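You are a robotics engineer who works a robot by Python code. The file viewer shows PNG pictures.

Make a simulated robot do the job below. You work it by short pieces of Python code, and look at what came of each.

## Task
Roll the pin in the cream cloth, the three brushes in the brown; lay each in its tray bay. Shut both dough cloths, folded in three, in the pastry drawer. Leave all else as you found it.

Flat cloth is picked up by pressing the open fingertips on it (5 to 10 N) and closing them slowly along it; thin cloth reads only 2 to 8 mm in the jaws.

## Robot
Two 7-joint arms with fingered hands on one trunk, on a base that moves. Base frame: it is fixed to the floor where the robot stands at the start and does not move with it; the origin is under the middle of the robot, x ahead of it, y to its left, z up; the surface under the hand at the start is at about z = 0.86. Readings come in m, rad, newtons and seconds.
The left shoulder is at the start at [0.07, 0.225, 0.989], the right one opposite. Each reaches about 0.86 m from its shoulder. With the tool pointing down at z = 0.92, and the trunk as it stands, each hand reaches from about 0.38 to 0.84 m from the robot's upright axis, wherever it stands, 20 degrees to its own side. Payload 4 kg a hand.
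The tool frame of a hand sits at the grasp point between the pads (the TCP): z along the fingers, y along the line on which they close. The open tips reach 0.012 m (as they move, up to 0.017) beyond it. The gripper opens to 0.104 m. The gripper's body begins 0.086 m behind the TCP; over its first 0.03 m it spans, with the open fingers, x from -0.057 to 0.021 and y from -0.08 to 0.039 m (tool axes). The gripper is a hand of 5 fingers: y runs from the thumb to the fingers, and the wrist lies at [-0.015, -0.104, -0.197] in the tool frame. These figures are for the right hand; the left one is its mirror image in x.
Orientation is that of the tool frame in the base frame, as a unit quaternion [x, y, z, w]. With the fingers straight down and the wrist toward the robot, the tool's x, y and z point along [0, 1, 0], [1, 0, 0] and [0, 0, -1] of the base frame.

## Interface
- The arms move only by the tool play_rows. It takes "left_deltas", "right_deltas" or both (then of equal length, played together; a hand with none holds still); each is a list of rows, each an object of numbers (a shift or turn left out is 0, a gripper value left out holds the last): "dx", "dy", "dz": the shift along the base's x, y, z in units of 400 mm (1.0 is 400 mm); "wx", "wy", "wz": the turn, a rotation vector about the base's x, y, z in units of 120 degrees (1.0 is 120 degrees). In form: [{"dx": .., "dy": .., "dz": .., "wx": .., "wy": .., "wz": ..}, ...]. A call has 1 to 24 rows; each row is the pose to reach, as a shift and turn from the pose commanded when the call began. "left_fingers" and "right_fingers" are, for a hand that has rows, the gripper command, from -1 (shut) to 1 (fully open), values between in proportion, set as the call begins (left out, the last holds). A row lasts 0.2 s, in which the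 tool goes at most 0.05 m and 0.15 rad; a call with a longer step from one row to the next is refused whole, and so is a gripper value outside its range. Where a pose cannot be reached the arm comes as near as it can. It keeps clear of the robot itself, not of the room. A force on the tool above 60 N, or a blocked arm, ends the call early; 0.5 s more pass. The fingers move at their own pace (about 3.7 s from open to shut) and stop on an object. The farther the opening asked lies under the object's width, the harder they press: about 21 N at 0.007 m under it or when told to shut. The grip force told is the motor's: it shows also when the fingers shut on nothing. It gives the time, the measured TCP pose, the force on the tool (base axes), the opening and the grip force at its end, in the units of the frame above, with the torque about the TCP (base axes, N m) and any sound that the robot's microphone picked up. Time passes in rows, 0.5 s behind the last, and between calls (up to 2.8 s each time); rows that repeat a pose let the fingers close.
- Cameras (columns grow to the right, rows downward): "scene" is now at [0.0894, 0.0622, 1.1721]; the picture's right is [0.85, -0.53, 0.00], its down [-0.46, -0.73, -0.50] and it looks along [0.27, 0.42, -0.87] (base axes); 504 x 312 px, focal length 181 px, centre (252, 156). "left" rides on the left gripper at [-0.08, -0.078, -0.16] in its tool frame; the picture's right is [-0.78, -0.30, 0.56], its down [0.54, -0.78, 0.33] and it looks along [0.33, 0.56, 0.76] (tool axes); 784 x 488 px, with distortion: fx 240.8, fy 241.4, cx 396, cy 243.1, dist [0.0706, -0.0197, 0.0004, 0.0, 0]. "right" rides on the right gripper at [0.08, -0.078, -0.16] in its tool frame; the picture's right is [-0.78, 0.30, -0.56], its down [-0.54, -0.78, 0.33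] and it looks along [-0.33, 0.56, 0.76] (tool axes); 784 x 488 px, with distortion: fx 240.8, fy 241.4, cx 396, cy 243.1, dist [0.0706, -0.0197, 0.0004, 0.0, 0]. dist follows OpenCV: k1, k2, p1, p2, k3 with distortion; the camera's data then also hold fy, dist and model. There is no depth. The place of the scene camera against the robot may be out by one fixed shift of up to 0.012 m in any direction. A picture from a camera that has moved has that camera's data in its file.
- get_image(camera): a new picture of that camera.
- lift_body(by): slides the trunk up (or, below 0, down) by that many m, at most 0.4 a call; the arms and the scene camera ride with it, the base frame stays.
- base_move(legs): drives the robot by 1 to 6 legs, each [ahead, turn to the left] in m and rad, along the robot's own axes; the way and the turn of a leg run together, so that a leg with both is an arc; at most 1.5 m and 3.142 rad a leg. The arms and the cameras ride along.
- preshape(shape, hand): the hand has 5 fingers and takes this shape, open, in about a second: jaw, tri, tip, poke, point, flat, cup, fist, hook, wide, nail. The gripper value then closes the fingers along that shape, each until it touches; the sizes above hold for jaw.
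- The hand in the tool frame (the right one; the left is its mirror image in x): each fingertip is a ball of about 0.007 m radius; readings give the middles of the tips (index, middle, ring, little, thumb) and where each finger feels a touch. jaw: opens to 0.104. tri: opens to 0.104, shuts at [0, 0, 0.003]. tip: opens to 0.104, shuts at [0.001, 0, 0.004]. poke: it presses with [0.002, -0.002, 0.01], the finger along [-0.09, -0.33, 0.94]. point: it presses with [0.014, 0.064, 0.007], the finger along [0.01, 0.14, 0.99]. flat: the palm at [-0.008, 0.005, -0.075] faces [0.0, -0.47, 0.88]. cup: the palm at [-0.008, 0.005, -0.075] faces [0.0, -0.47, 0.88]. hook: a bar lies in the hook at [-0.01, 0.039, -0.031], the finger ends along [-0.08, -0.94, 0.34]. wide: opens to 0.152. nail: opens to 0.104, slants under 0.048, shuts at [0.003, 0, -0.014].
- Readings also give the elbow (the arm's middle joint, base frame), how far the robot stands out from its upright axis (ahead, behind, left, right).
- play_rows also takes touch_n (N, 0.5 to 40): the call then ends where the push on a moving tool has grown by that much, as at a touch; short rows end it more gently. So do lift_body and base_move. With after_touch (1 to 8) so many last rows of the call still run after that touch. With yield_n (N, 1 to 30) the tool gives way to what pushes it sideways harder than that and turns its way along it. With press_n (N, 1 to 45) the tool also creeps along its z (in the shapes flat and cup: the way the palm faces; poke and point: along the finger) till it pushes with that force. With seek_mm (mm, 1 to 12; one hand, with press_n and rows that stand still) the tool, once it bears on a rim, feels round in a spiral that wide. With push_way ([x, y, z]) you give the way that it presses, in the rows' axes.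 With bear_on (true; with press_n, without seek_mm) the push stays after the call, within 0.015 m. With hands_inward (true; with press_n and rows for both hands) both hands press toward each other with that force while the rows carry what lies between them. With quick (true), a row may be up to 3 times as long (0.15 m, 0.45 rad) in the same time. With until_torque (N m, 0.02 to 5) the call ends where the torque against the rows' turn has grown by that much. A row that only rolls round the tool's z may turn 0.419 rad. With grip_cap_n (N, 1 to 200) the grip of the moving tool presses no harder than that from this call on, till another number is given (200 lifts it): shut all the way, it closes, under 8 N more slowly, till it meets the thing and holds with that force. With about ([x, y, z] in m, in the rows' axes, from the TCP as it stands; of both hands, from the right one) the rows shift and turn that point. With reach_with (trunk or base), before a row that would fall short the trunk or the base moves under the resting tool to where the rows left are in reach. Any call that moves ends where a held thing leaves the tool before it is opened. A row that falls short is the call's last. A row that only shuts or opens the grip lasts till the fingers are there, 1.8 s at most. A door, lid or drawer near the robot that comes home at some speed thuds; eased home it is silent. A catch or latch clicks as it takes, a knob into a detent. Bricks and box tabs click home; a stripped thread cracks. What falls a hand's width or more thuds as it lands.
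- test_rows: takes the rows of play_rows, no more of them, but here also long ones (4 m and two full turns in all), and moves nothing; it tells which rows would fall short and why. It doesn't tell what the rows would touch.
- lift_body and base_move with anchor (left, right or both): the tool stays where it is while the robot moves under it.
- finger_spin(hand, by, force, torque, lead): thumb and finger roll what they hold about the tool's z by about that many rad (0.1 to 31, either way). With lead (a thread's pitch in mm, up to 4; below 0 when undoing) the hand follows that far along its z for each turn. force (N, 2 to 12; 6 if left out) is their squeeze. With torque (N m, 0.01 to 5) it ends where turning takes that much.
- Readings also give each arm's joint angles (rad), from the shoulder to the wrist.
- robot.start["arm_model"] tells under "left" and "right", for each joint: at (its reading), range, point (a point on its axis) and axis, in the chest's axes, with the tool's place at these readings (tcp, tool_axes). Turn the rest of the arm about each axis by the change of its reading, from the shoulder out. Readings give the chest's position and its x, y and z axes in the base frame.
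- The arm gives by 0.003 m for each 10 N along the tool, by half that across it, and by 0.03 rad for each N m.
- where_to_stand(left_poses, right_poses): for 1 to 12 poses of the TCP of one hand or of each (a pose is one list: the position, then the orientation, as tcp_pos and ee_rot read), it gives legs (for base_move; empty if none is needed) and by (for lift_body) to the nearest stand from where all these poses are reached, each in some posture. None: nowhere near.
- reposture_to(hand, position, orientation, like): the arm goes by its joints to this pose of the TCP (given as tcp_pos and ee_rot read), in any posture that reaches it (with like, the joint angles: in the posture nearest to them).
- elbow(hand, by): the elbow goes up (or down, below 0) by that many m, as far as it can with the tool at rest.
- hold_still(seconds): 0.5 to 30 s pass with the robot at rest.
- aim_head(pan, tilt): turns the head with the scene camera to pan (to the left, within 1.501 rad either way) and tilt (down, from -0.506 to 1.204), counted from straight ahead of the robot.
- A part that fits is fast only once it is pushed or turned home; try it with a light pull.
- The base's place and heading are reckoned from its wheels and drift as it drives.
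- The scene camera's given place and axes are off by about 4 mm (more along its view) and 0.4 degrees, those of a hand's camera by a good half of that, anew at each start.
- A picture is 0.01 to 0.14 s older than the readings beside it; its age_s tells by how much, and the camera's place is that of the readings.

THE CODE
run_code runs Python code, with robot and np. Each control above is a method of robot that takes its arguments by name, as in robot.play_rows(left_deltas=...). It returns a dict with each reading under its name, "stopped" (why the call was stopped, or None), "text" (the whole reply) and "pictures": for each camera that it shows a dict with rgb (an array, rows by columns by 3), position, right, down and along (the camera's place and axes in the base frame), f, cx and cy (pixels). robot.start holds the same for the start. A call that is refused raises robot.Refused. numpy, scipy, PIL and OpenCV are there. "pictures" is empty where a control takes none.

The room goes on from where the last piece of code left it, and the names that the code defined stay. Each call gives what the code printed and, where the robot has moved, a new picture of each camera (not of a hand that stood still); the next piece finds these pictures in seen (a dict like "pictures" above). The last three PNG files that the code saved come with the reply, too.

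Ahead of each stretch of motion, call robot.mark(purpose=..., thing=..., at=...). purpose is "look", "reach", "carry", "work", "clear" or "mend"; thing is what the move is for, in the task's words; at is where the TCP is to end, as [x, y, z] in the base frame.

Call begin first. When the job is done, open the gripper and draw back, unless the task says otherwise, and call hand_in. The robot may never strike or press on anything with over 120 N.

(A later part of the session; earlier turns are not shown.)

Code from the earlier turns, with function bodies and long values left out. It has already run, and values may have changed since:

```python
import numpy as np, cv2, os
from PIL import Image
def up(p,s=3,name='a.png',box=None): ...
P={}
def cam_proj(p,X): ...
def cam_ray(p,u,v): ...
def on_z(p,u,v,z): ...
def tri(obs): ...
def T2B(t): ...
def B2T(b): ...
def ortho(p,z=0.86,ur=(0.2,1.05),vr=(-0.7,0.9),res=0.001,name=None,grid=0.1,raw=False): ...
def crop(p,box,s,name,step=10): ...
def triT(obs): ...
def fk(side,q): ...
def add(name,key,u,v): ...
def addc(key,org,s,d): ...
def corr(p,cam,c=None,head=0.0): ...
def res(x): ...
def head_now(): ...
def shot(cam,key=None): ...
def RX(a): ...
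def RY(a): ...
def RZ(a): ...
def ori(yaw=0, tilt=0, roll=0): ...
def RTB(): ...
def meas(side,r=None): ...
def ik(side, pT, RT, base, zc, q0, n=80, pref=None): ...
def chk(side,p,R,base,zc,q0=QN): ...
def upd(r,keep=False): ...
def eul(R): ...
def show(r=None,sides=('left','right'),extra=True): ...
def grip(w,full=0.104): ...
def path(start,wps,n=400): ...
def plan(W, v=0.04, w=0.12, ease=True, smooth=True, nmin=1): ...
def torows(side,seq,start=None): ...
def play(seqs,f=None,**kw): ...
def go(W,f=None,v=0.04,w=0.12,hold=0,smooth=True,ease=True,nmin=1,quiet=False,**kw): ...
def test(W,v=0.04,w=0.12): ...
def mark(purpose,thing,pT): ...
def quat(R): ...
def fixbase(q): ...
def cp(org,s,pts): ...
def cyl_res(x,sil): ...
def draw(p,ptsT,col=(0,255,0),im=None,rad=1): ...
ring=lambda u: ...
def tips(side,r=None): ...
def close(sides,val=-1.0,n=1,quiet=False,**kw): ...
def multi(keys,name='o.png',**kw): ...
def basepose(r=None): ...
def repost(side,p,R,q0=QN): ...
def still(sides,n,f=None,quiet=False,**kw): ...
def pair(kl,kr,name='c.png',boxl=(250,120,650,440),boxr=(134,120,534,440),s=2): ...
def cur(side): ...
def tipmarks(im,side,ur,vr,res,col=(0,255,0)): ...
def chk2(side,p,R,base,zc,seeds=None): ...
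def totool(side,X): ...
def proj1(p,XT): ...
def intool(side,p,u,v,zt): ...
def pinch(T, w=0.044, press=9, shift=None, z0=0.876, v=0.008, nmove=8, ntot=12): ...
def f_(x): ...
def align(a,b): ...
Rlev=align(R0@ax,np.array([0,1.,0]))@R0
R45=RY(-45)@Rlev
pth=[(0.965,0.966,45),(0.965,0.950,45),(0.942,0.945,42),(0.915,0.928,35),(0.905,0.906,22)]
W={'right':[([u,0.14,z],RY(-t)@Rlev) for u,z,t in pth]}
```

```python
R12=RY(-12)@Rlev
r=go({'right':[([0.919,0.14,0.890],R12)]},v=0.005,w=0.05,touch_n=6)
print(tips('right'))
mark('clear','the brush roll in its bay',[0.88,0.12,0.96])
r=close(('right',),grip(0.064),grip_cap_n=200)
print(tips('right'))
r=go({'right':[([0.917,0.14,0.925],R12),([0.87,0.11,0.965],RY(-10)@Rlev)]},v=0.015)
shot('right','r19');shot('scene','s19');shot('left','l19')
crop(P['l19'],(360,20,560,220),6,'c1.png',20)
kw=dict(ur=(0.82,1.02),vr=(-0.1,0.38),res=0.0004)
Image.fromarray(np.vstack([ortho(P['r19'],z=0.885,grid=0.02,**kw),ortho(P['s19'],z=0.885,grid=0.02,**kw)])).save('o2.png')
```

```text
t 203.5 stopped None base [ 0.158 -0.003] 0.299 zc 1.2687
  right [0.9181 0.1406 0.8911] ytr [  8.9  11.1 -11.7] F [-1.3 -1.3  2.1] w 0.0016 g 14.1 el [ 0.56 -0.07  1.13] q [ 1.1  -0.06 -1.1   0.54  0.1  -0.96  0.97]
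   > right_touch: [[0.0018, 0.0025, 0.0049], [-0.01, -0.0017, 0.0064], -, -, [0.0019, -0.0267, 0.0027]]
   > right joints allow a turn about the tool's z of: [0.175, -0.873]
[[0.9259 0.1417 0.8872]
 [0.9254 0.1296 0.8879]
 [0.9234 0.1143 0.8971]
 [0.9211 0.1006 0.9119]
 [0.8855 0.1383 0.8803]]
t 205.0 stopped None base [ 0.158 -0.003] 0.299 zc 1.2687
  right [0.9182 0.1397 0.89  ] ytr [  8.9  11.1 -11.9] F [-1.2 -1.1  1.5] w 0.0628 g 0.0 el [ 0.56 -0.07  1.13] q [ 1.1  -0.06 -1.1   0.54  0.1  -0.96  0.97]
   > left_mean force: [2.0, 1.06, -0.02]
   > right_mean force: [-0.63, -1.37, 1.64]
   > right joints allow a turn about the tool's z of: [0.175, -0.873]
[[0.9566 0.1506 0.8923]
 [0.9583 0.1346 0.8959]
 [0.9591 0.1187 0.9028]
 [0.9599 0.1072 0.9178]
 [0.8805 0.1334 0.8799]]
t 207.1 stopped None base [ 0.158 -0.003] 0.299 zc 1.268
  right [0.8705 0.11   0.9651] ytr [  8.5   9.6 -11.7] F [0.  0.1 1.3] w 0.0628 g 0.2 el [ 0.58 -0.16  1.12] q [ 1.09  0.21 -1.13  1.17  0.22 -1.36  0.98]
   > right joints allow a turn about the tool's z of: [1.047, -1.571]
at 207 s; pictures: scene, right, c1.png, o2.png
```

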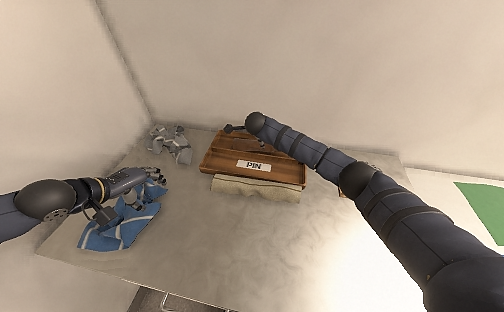

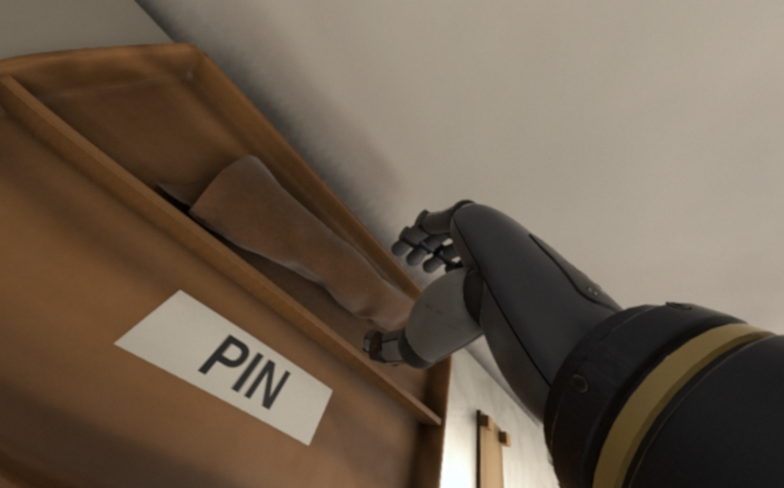

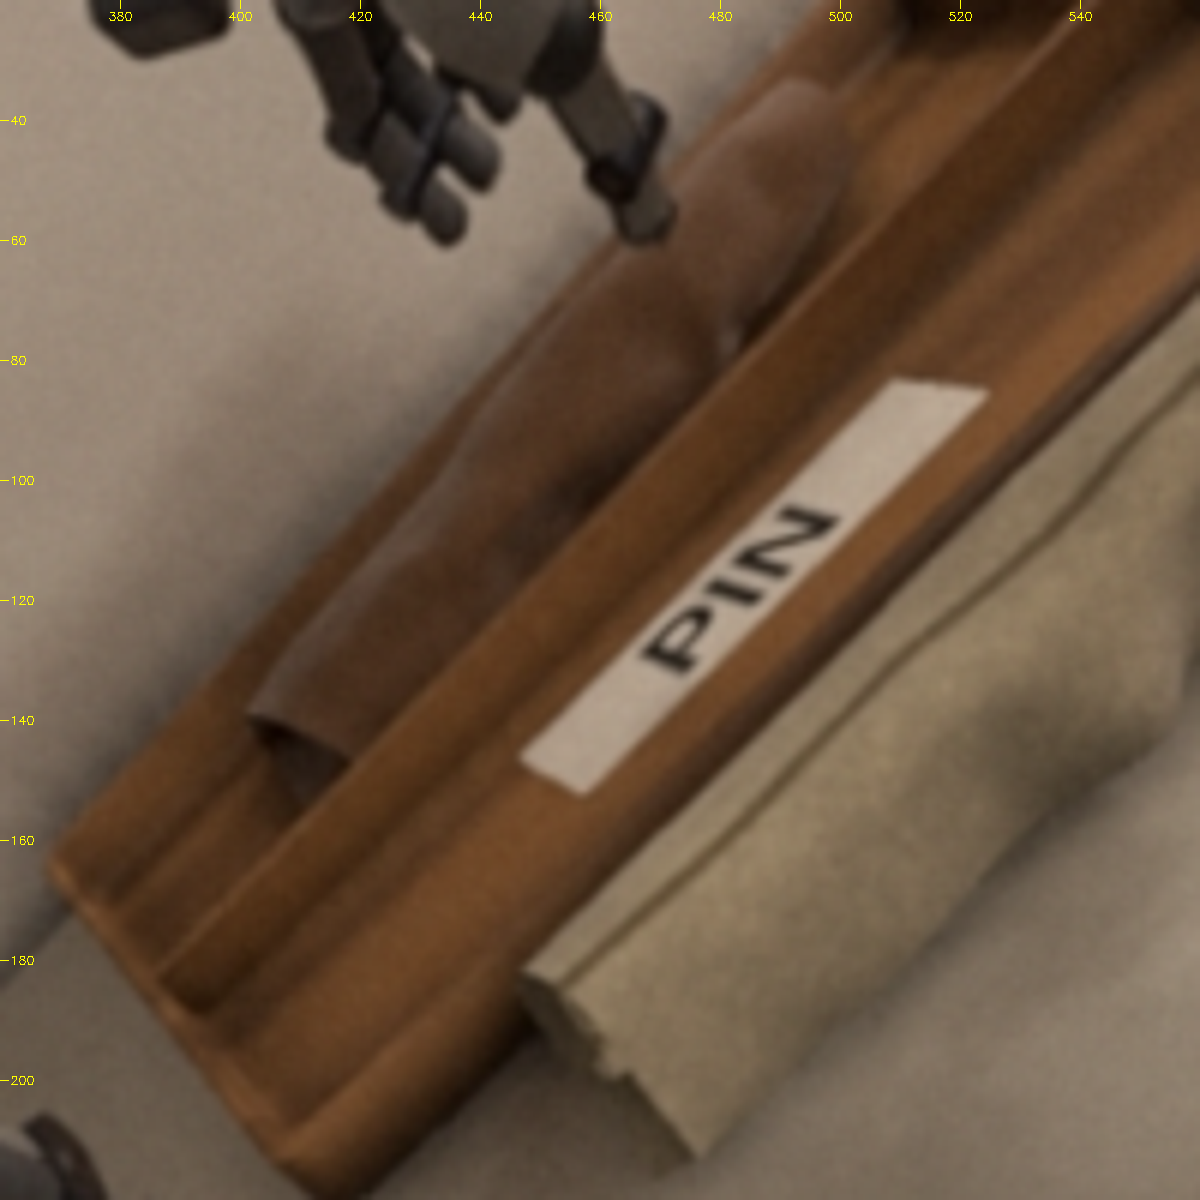

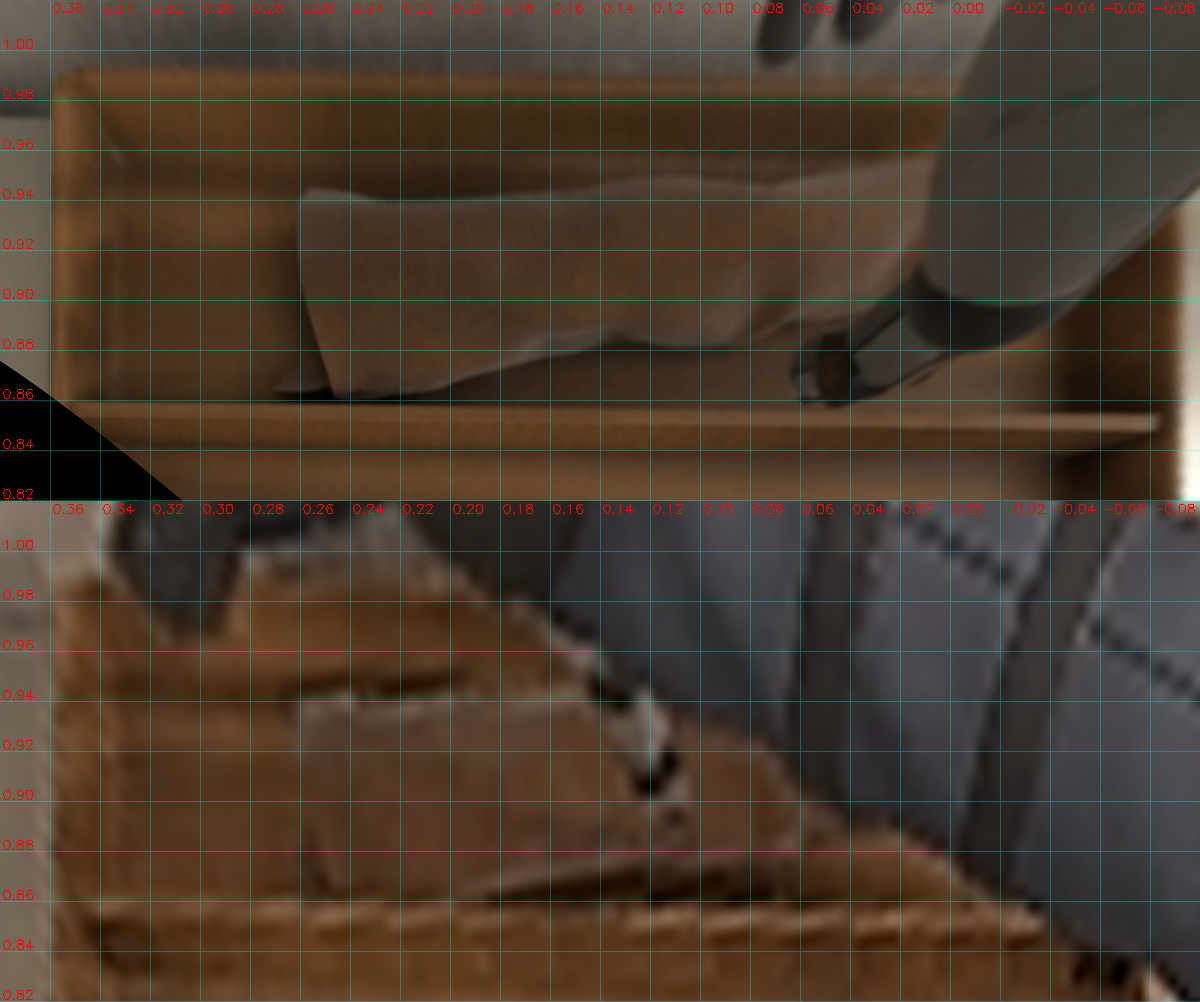

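```python
mark('mend','the pin roll that slipped: a deeper grip',[0.6275,0.116,0.8745])
Rq=ori(1.5)
tp=[(0.722,0.945),(0.714,0.907)]
W={'right':[([u-0.0445,0.116,z+0.004],Rq) for u,z in tp]}
test(W)
r=go(W,f={'right':grip(0.075)},v=0.025)
tp=[(0.70,0.900),(0.683,0.888),(0.672,0.8705)]
r=go({'right':[([u-0.0445,0.116,z+0.004],Rq) for u,z in tp]},v=0.006)
print(tips('right'))
shot('right','r20');shot('left','l20');shot('scene','s20')
kw=dict(ur=(0.55,0.78),vr=(-0.1,0.36),res=0.0004)
Image.fromarray(np.vstack([tipmarks(ortho(P['r20'],z=0.884,grid=0.02,**kw),'right',**kw),ortho(P['l20'],z=0.884,grid=0.02,**kw)])).save('o2.png')
```

```text
TEST 8 every row is in reach
right fingertips at the last pose, as now bent (base frame): [[0.63, 0.346, 0.907], [0.636, 0.33, 0.907], [0.642, 0.314, 0.911], [0.65, 0.301, 0.923], [0.558, 0.313, 0.908]]
t 209.8 stopped None base [ 0.158 -0.003] 0.299 zc 1.2692
  right [0.6698 0.1161 0.9111] ytr [ 1.6 -0.1  0.2] F [-0.8 -0.4  0.9] w 0.0733 g 0.1 el [ 0.53 -0.2   1.05] q [ 0.78  0.3  -1.13  1.78  0.2  -1.71  1.36]
   > right joints allow a turn about the tool's z of: [0.524, -4.189]
t 212.5 stopped None base [ 0.158 -0.003] 0.299 zc 1.2692
  right [0.6273 0.1159 0.8741] ytr [ 1.6 -0.1  0.2] F [ 2.  -1.1  1. ] w 0.0753 g 0.0 el [ 0.51 -0.21  1.02] q [ 0.68  0.3  -1.2   1.82  0.1  -1.71  1.43]
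   > right joints allow a turn about the tool's z of: [0.524, -4.363]
[[0.6722 0.1226 0.8697]
 [0.6722 0.1067 0.8702]
 [0.6738 0.0893 0.8733]
 [0.6735 0.0748 0.8872]
 [0.5816 0.114  0.8723]]
at 212 s; pictures: scene, right, o2.png
```

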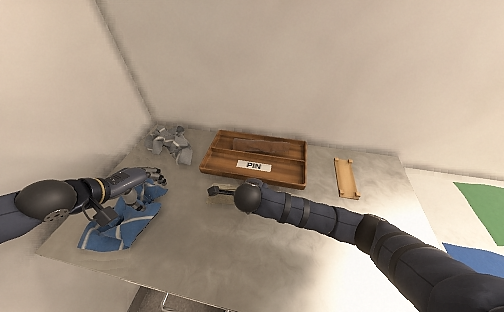

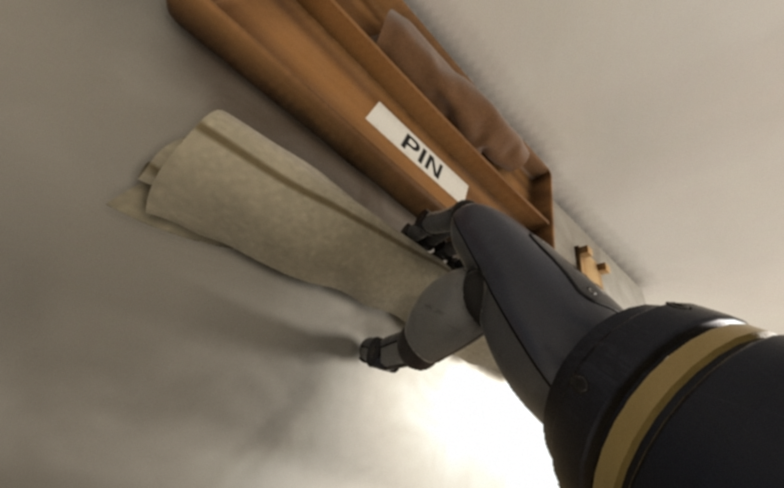

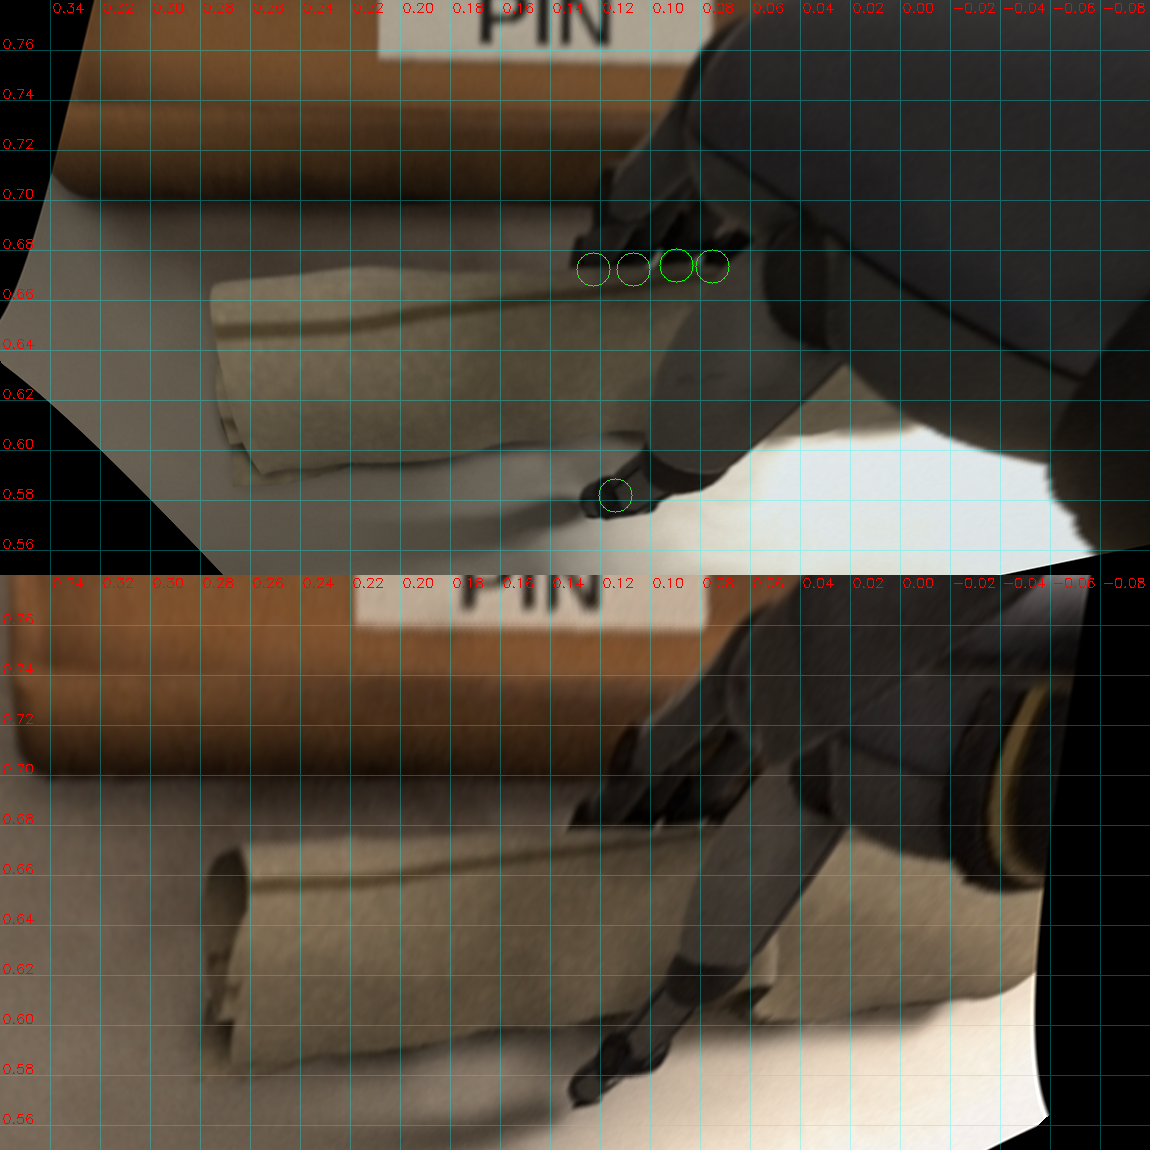

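```python
crop(P['r20'],(90,90,290,290),6,'c1.png',20)
c=proj1(P['l20'],[0.63,0.27,0.88]).astype(int); print(c)
crop(P['l20'],(c[0]-50,c[1]-60,c[0]+70,c[1]+50),9,'c2.png',20);
```

```text
[480 209]
at 212 s; pictures: c1.png, c2.png
```

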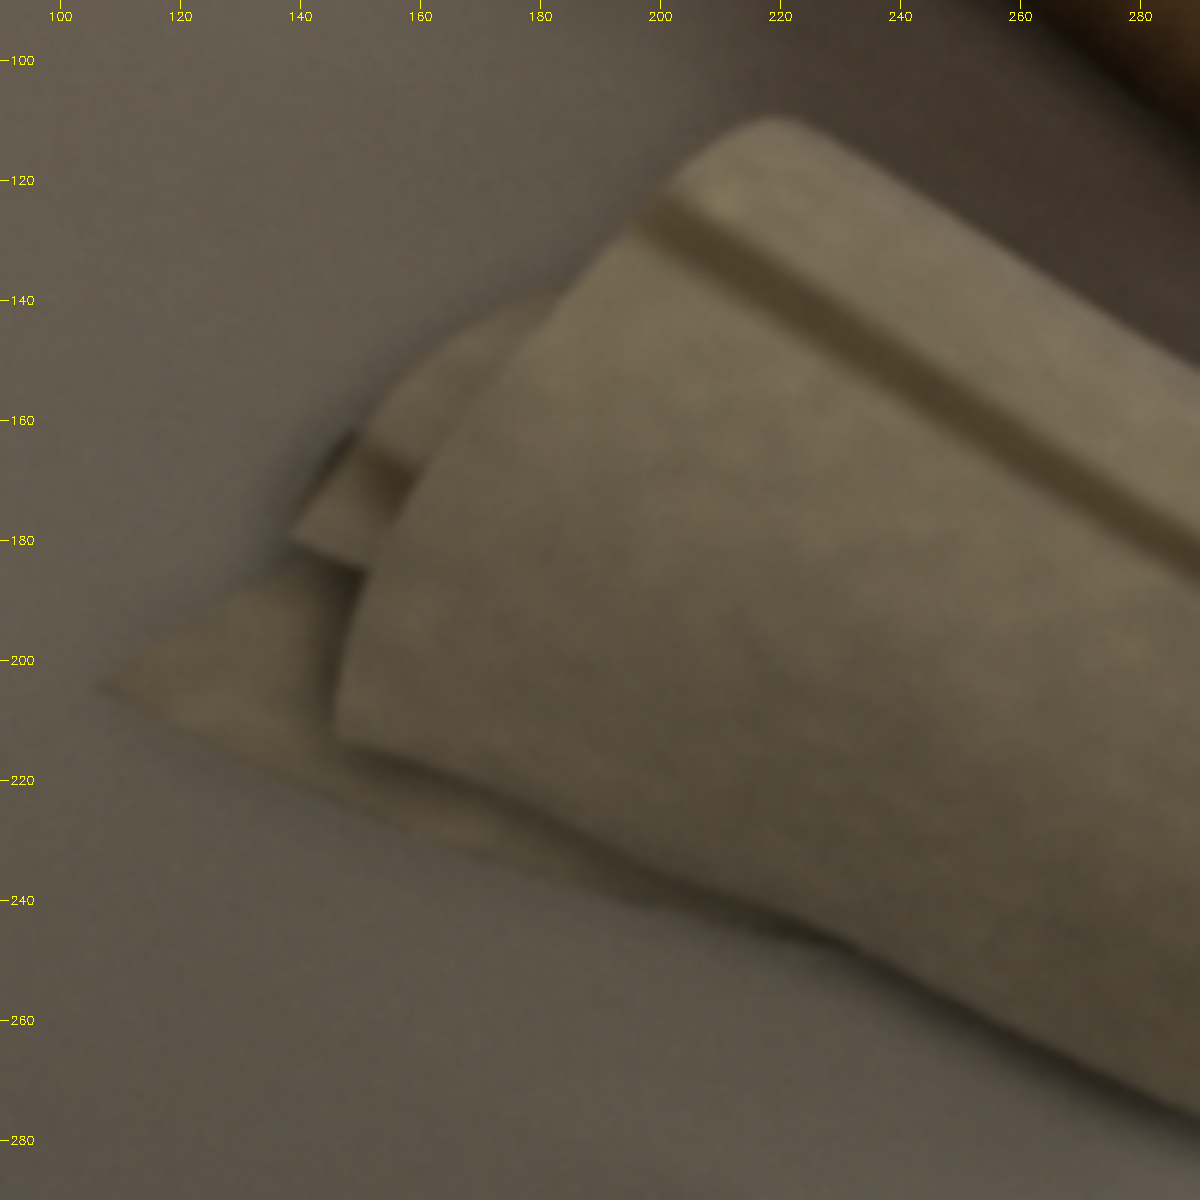

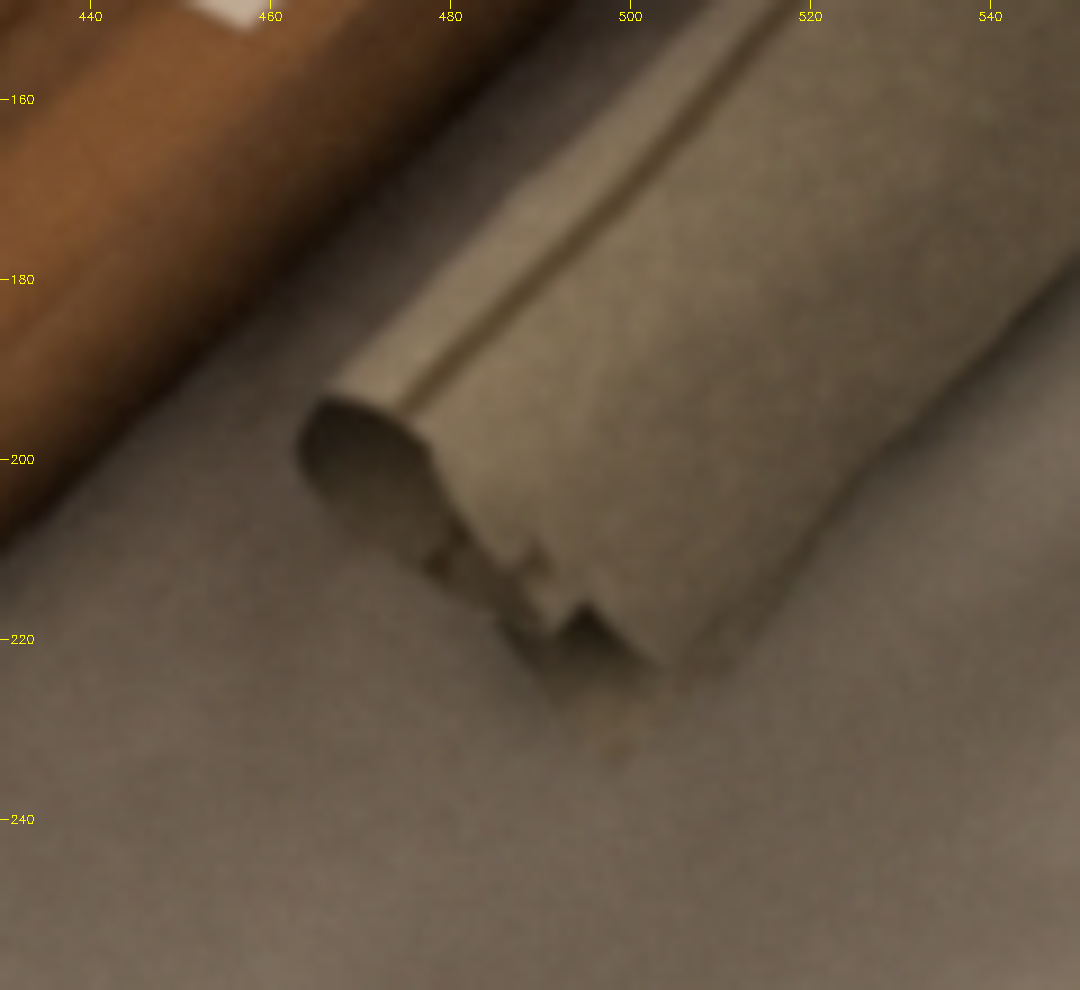

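```python
Rq=ori(3)
p,_=cur('right')
r=play({'right':[(p+np.array([0.014,0,0])*min(1,(i+1)/6),Rq) for i in range(9)]},{'right':-1}); show(r,('right',))
print(tips('right'))
mark('mend','the pin roll, to see its layers and lay its tails flat',[0.665,0.116,0.925])
r=go({'right':[([0.645,0.116,0.90],Rq),([0.662,0.116,0.925],ori(2,15))]},v=0.009,w=0.06)
shot('right','r21');shot('left','l21');shot('scene','s21')
crop(P['r21'],(60,60,360,360),4,'c1.png',20)
c=proj1(P['l21'],[0.65,0.27,0.91]).astype(int); print(c)
crop(P['l21'],(c[0]-50,c[1]-70,c[0]+90,c[1]+60),8,'c2.png',20);
```

```text
t 214.8 stopped None base [ 0.158 -0.003] 0.299 zc 1.2681
  right [0.6416 0.1162 0.8745] ytr [ 2.6 -0.1 -0.3] F [ 0.2 -0.5  0.2] w 0.0312 g 0.0 el [ 0.52 -0.21  1.03] q [ 0.71  0.31 -1.2   1.79  0.13 -1.68  1.41]
   > left_mean force: [0.84, 0.75, -1.45]
   > right_mean force: [-0.09, -0.39, -0.41]
   > right_touch: [-, [-0.0103, 0.0096, 0.0018], -, -, -]
   > right joints allow a turn about the tool's z of: [0.524, -4.189]
[[0.6586 0.123  0.8694]
 [0.6569 0.1051 0.8694]
 [0.6585 0.089  0.8736]
 [0.6864 0.0747 0.8882]
 [0.6055 0.1157 0.8704]]
t 217.1 stopped None base [ 0.158 -0.003] 0.299 zc 1.2681
  right [0.6617 0.1164 0.9248] ytr [ 2.1 15.4 -0. ] F [-0.8 -1.2 -3.6] w 0.0246 g 20.4 el [ 0.53 -0.21  1.04] q [ 0.75  0.32 -1.28  1.89 -0.1  -1.75  1.45]
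   > right_touch: [[0.0077, 0.0079, 0.0007], [-0.0095, 0.0036, 0.0019], [-0.0267, 0.0037, -0.0002], -, -]
   > right joints allow a turn about the tool's z of: [0.698, -4.712]
[463 191]
at 217 s; pictures: scene, right, c1.png, c2.png
```

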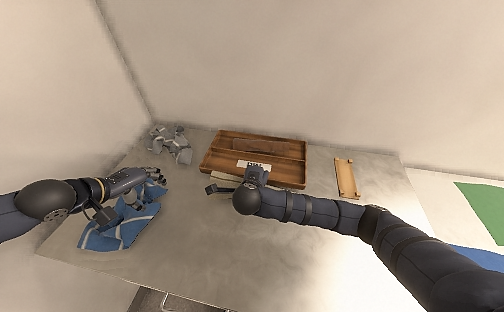

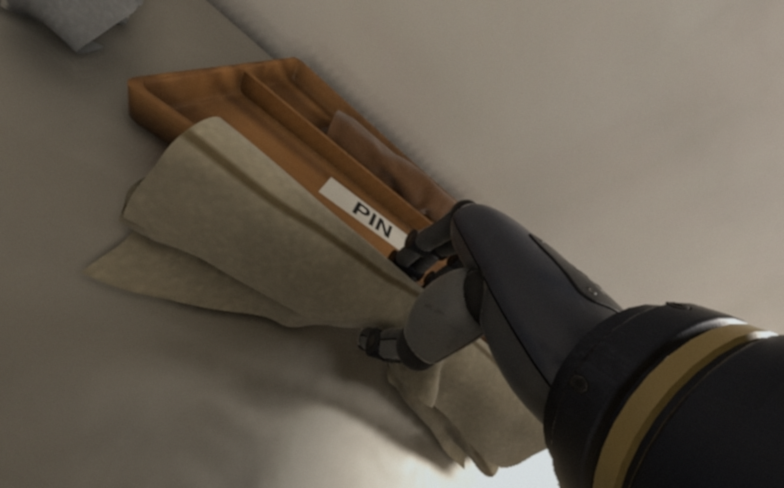

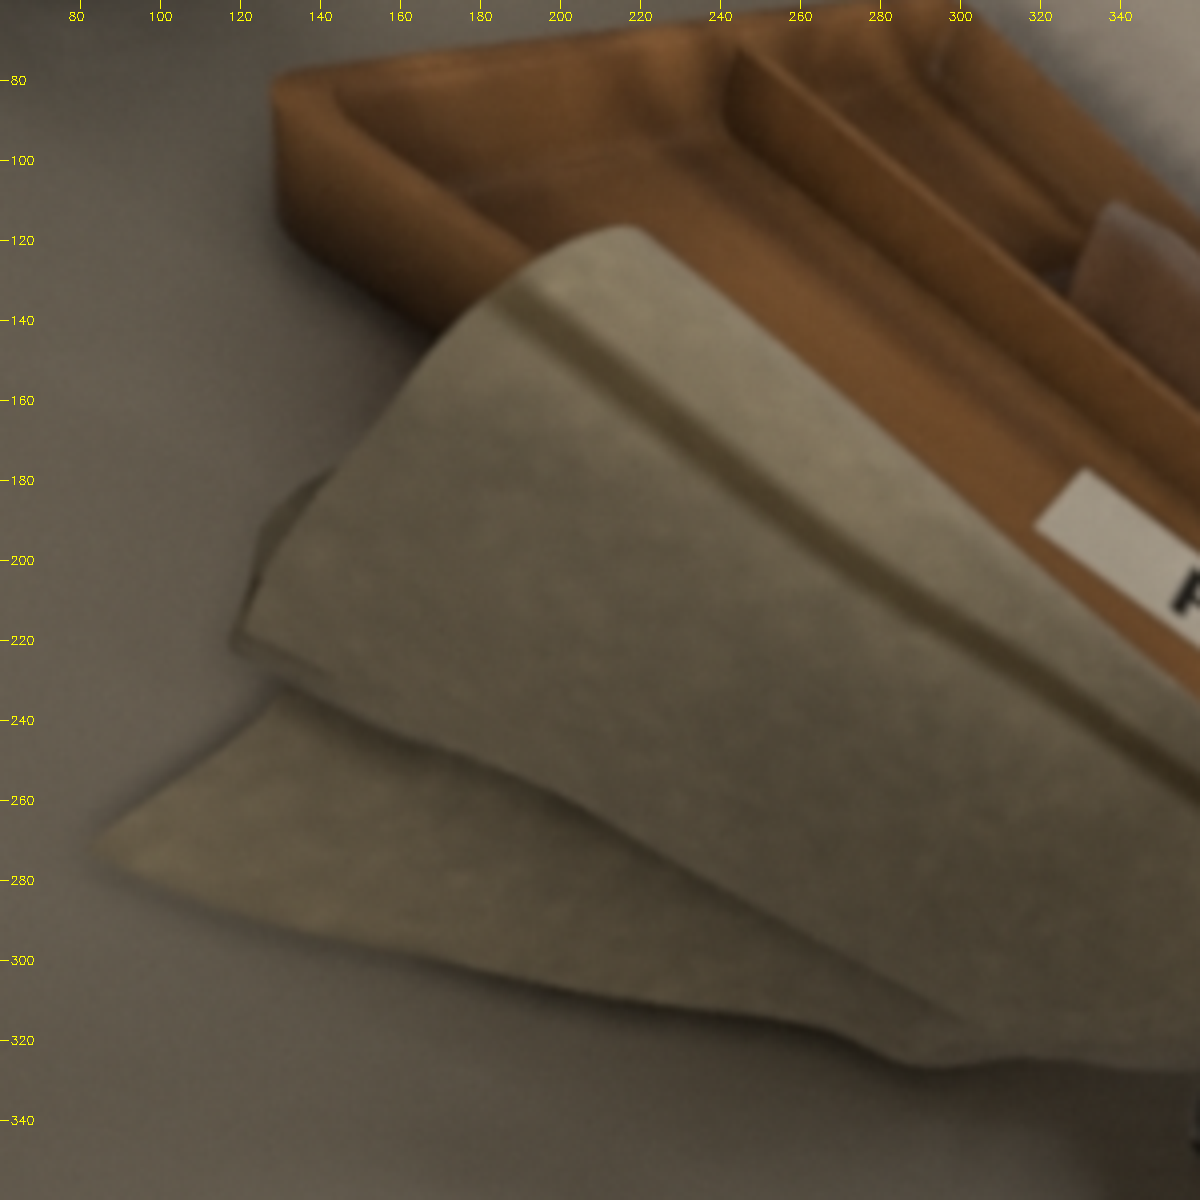

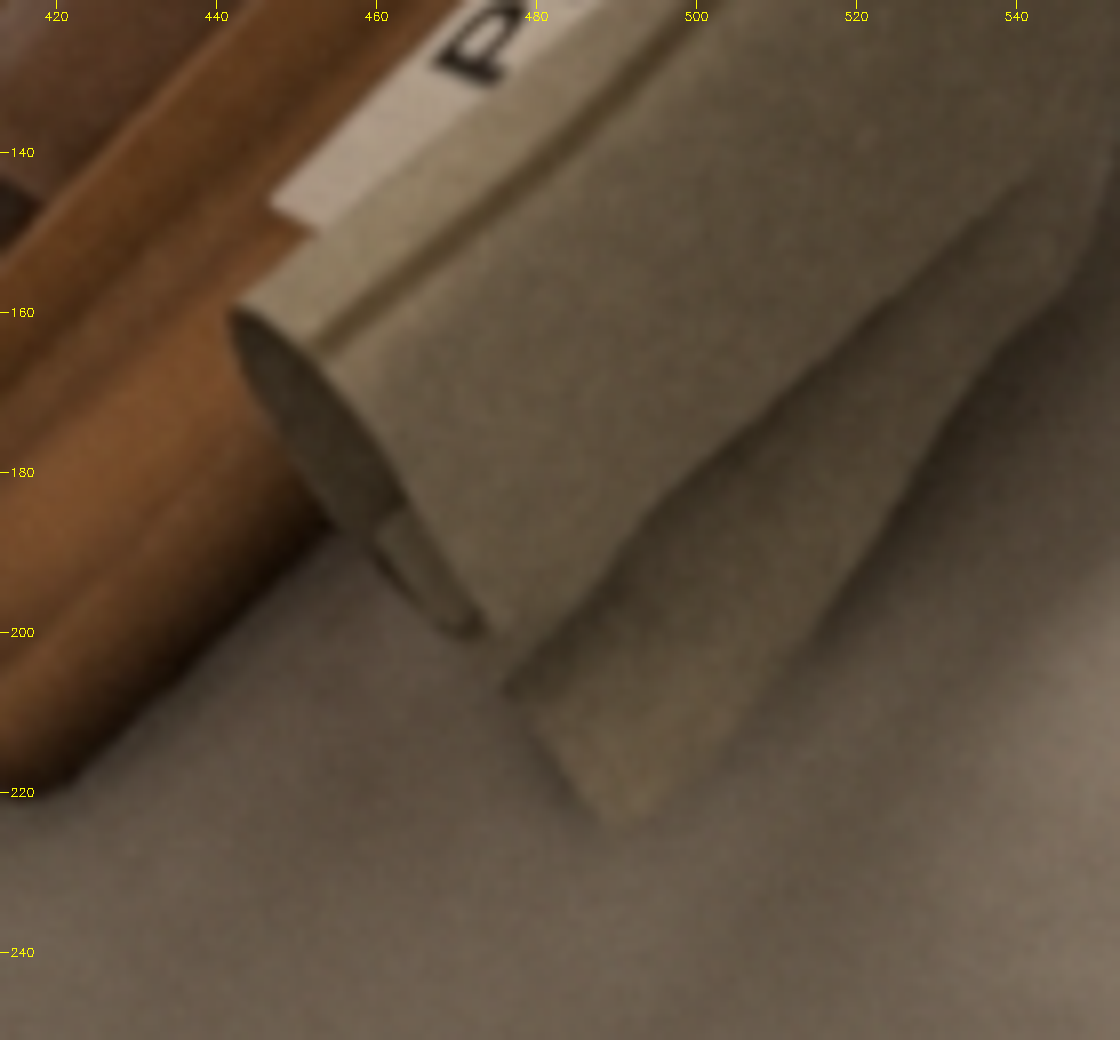

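```python
shot('scene','s'); shot('left','l'); shot('right','r')
show()
Image.fromarray(np.asarray(P['s']['rgb']).astype(np.uint8)).resize((1512,936),Image.BICUBIC).save('a.png')
Image.fromarray(np.asarray(P['l']['rgb']).astype(np.uint8)).resize((1568,976),Image.BICUBIC).save('b.png')
Image.fromarray(np.asarray(P['r']['rgb']).astype(np.uint8)).resize((1568,976),Image.BICUBIC).save('c.png')
```

```text
t 217.1 stopped None base [ 0.158 -0.003] 0.299 zc 1.2681
  left [0.5156 0.3834 1.01  ] ytr [-12.7  10.1   0.1] F [ 0.5  0.  -1.4] w 0.071 g 0.0 el [0.11 0.56 1.25] q [ 1.08  1.45 -1.36  2.26  0.98 -0.63  0.5 ]
  right [0.6617 0.1164 0.9248] ytr [ 2.1 15.4 -0. ] F [-0.8 -1.2 -3.6] w 0.0246 g 20.4 el [ 0.53 -0.21  1.04] q [ 0.75  0.32 -1.28  1.89 -0.1  -1.75  1.45]
   > right_touch: [[0.0077, 0.0079, 0.0007], [-0.0095, 0.0036, 0.0019], [-0.0267, 0.0037, -0.0002], -, -]
   > right joints allow a turn about the tool's z of: [0.698, -4.712]
at 217 s; pictures: a.png, b.png, c.png
```

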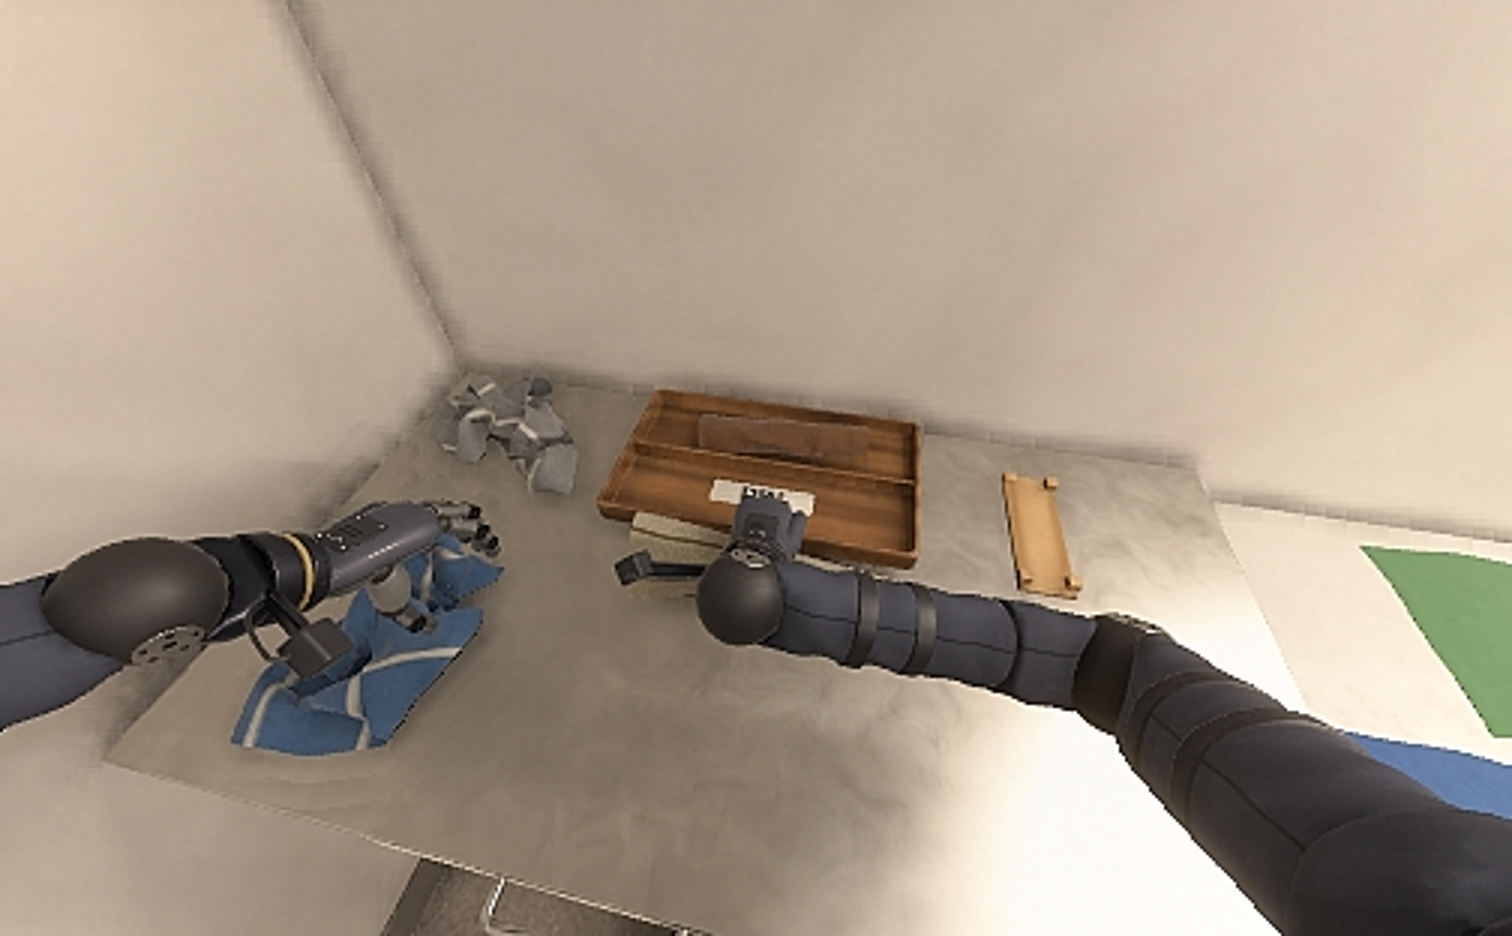

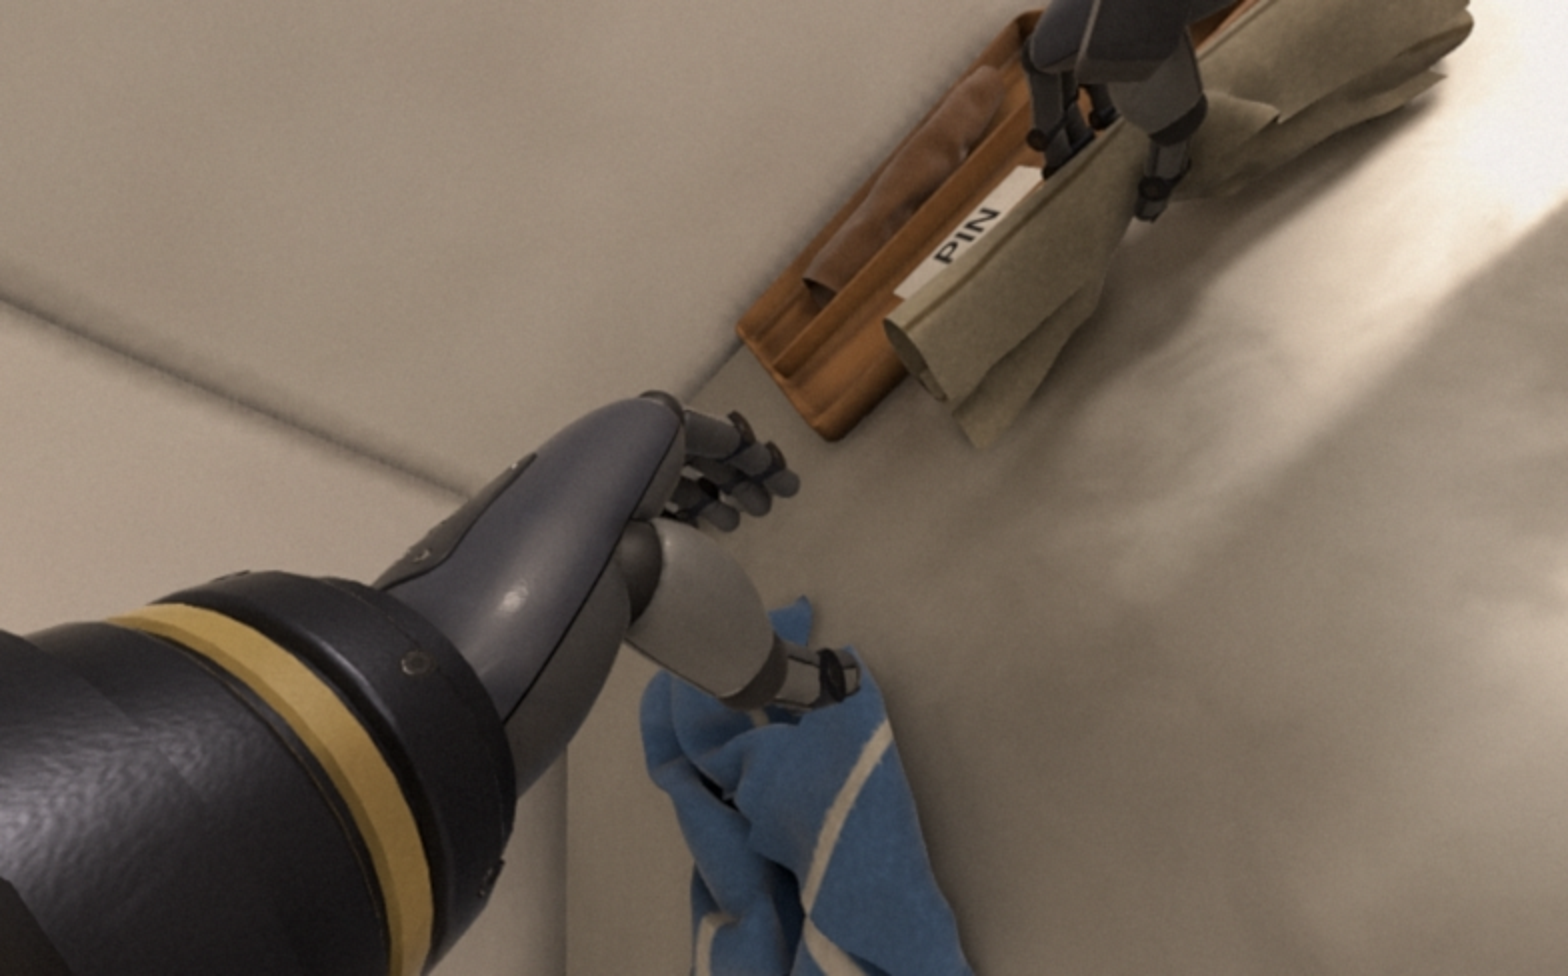

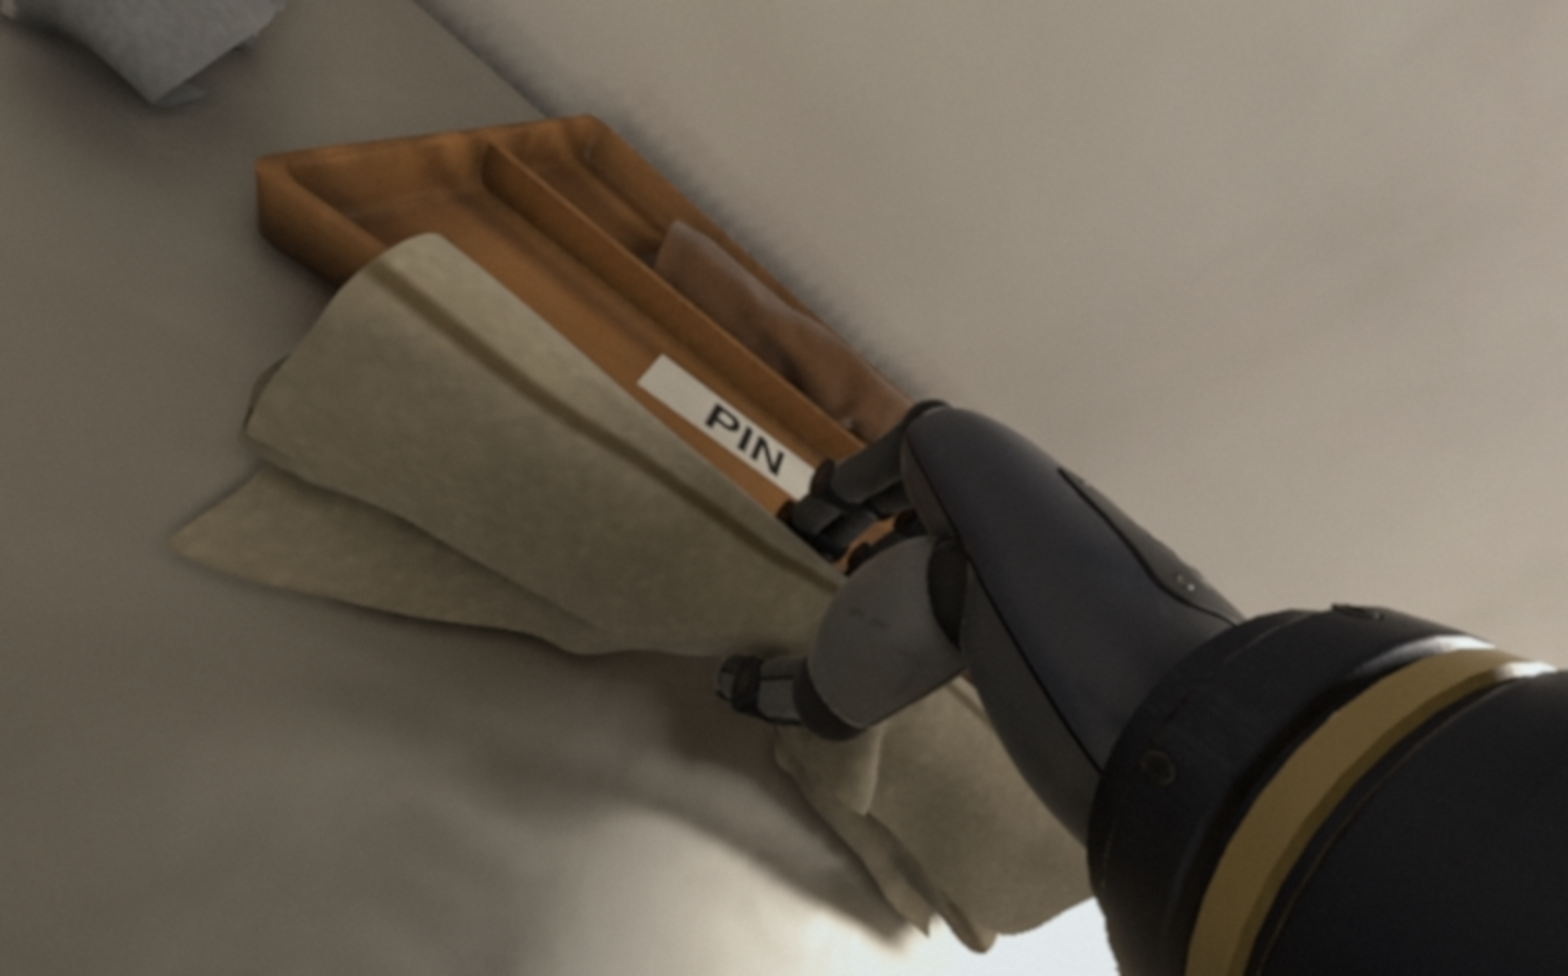

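```python
crop(P['l'],(430,0,760,240),4.5,'a.png',20)
crop(P['r'],(60,90,580,488),3,'b.png',20)
print(triT([(P['l'],975/2,450/2),(P['r'],168/2,547/2)]))
print(triT([(P['l'],950/2,403/2),(P['r'],245/2,432/2)]))
print(triT([(P['l'],1447/2,76/2),(P['r'],930/2,937/2)]))
print(triT([(P['l'],888/2,322/2),(P['r'],372/2,262/2)]))
```

```text
(array([0.6127, 0.2765, 0.8619]), array([2.5, 6.1]))
(array([0.6279, 0.2707, 0.9022]), array([0.3, 0.8]))
(array([ 0.5926, -0.0241,  0.8655]), array([0.5, 0.5]))
(array([0.6557, 0.2655, 0.9588]), array([ 4.8, 12.8]))
at 217 s; pictures: a.png, b.png
```

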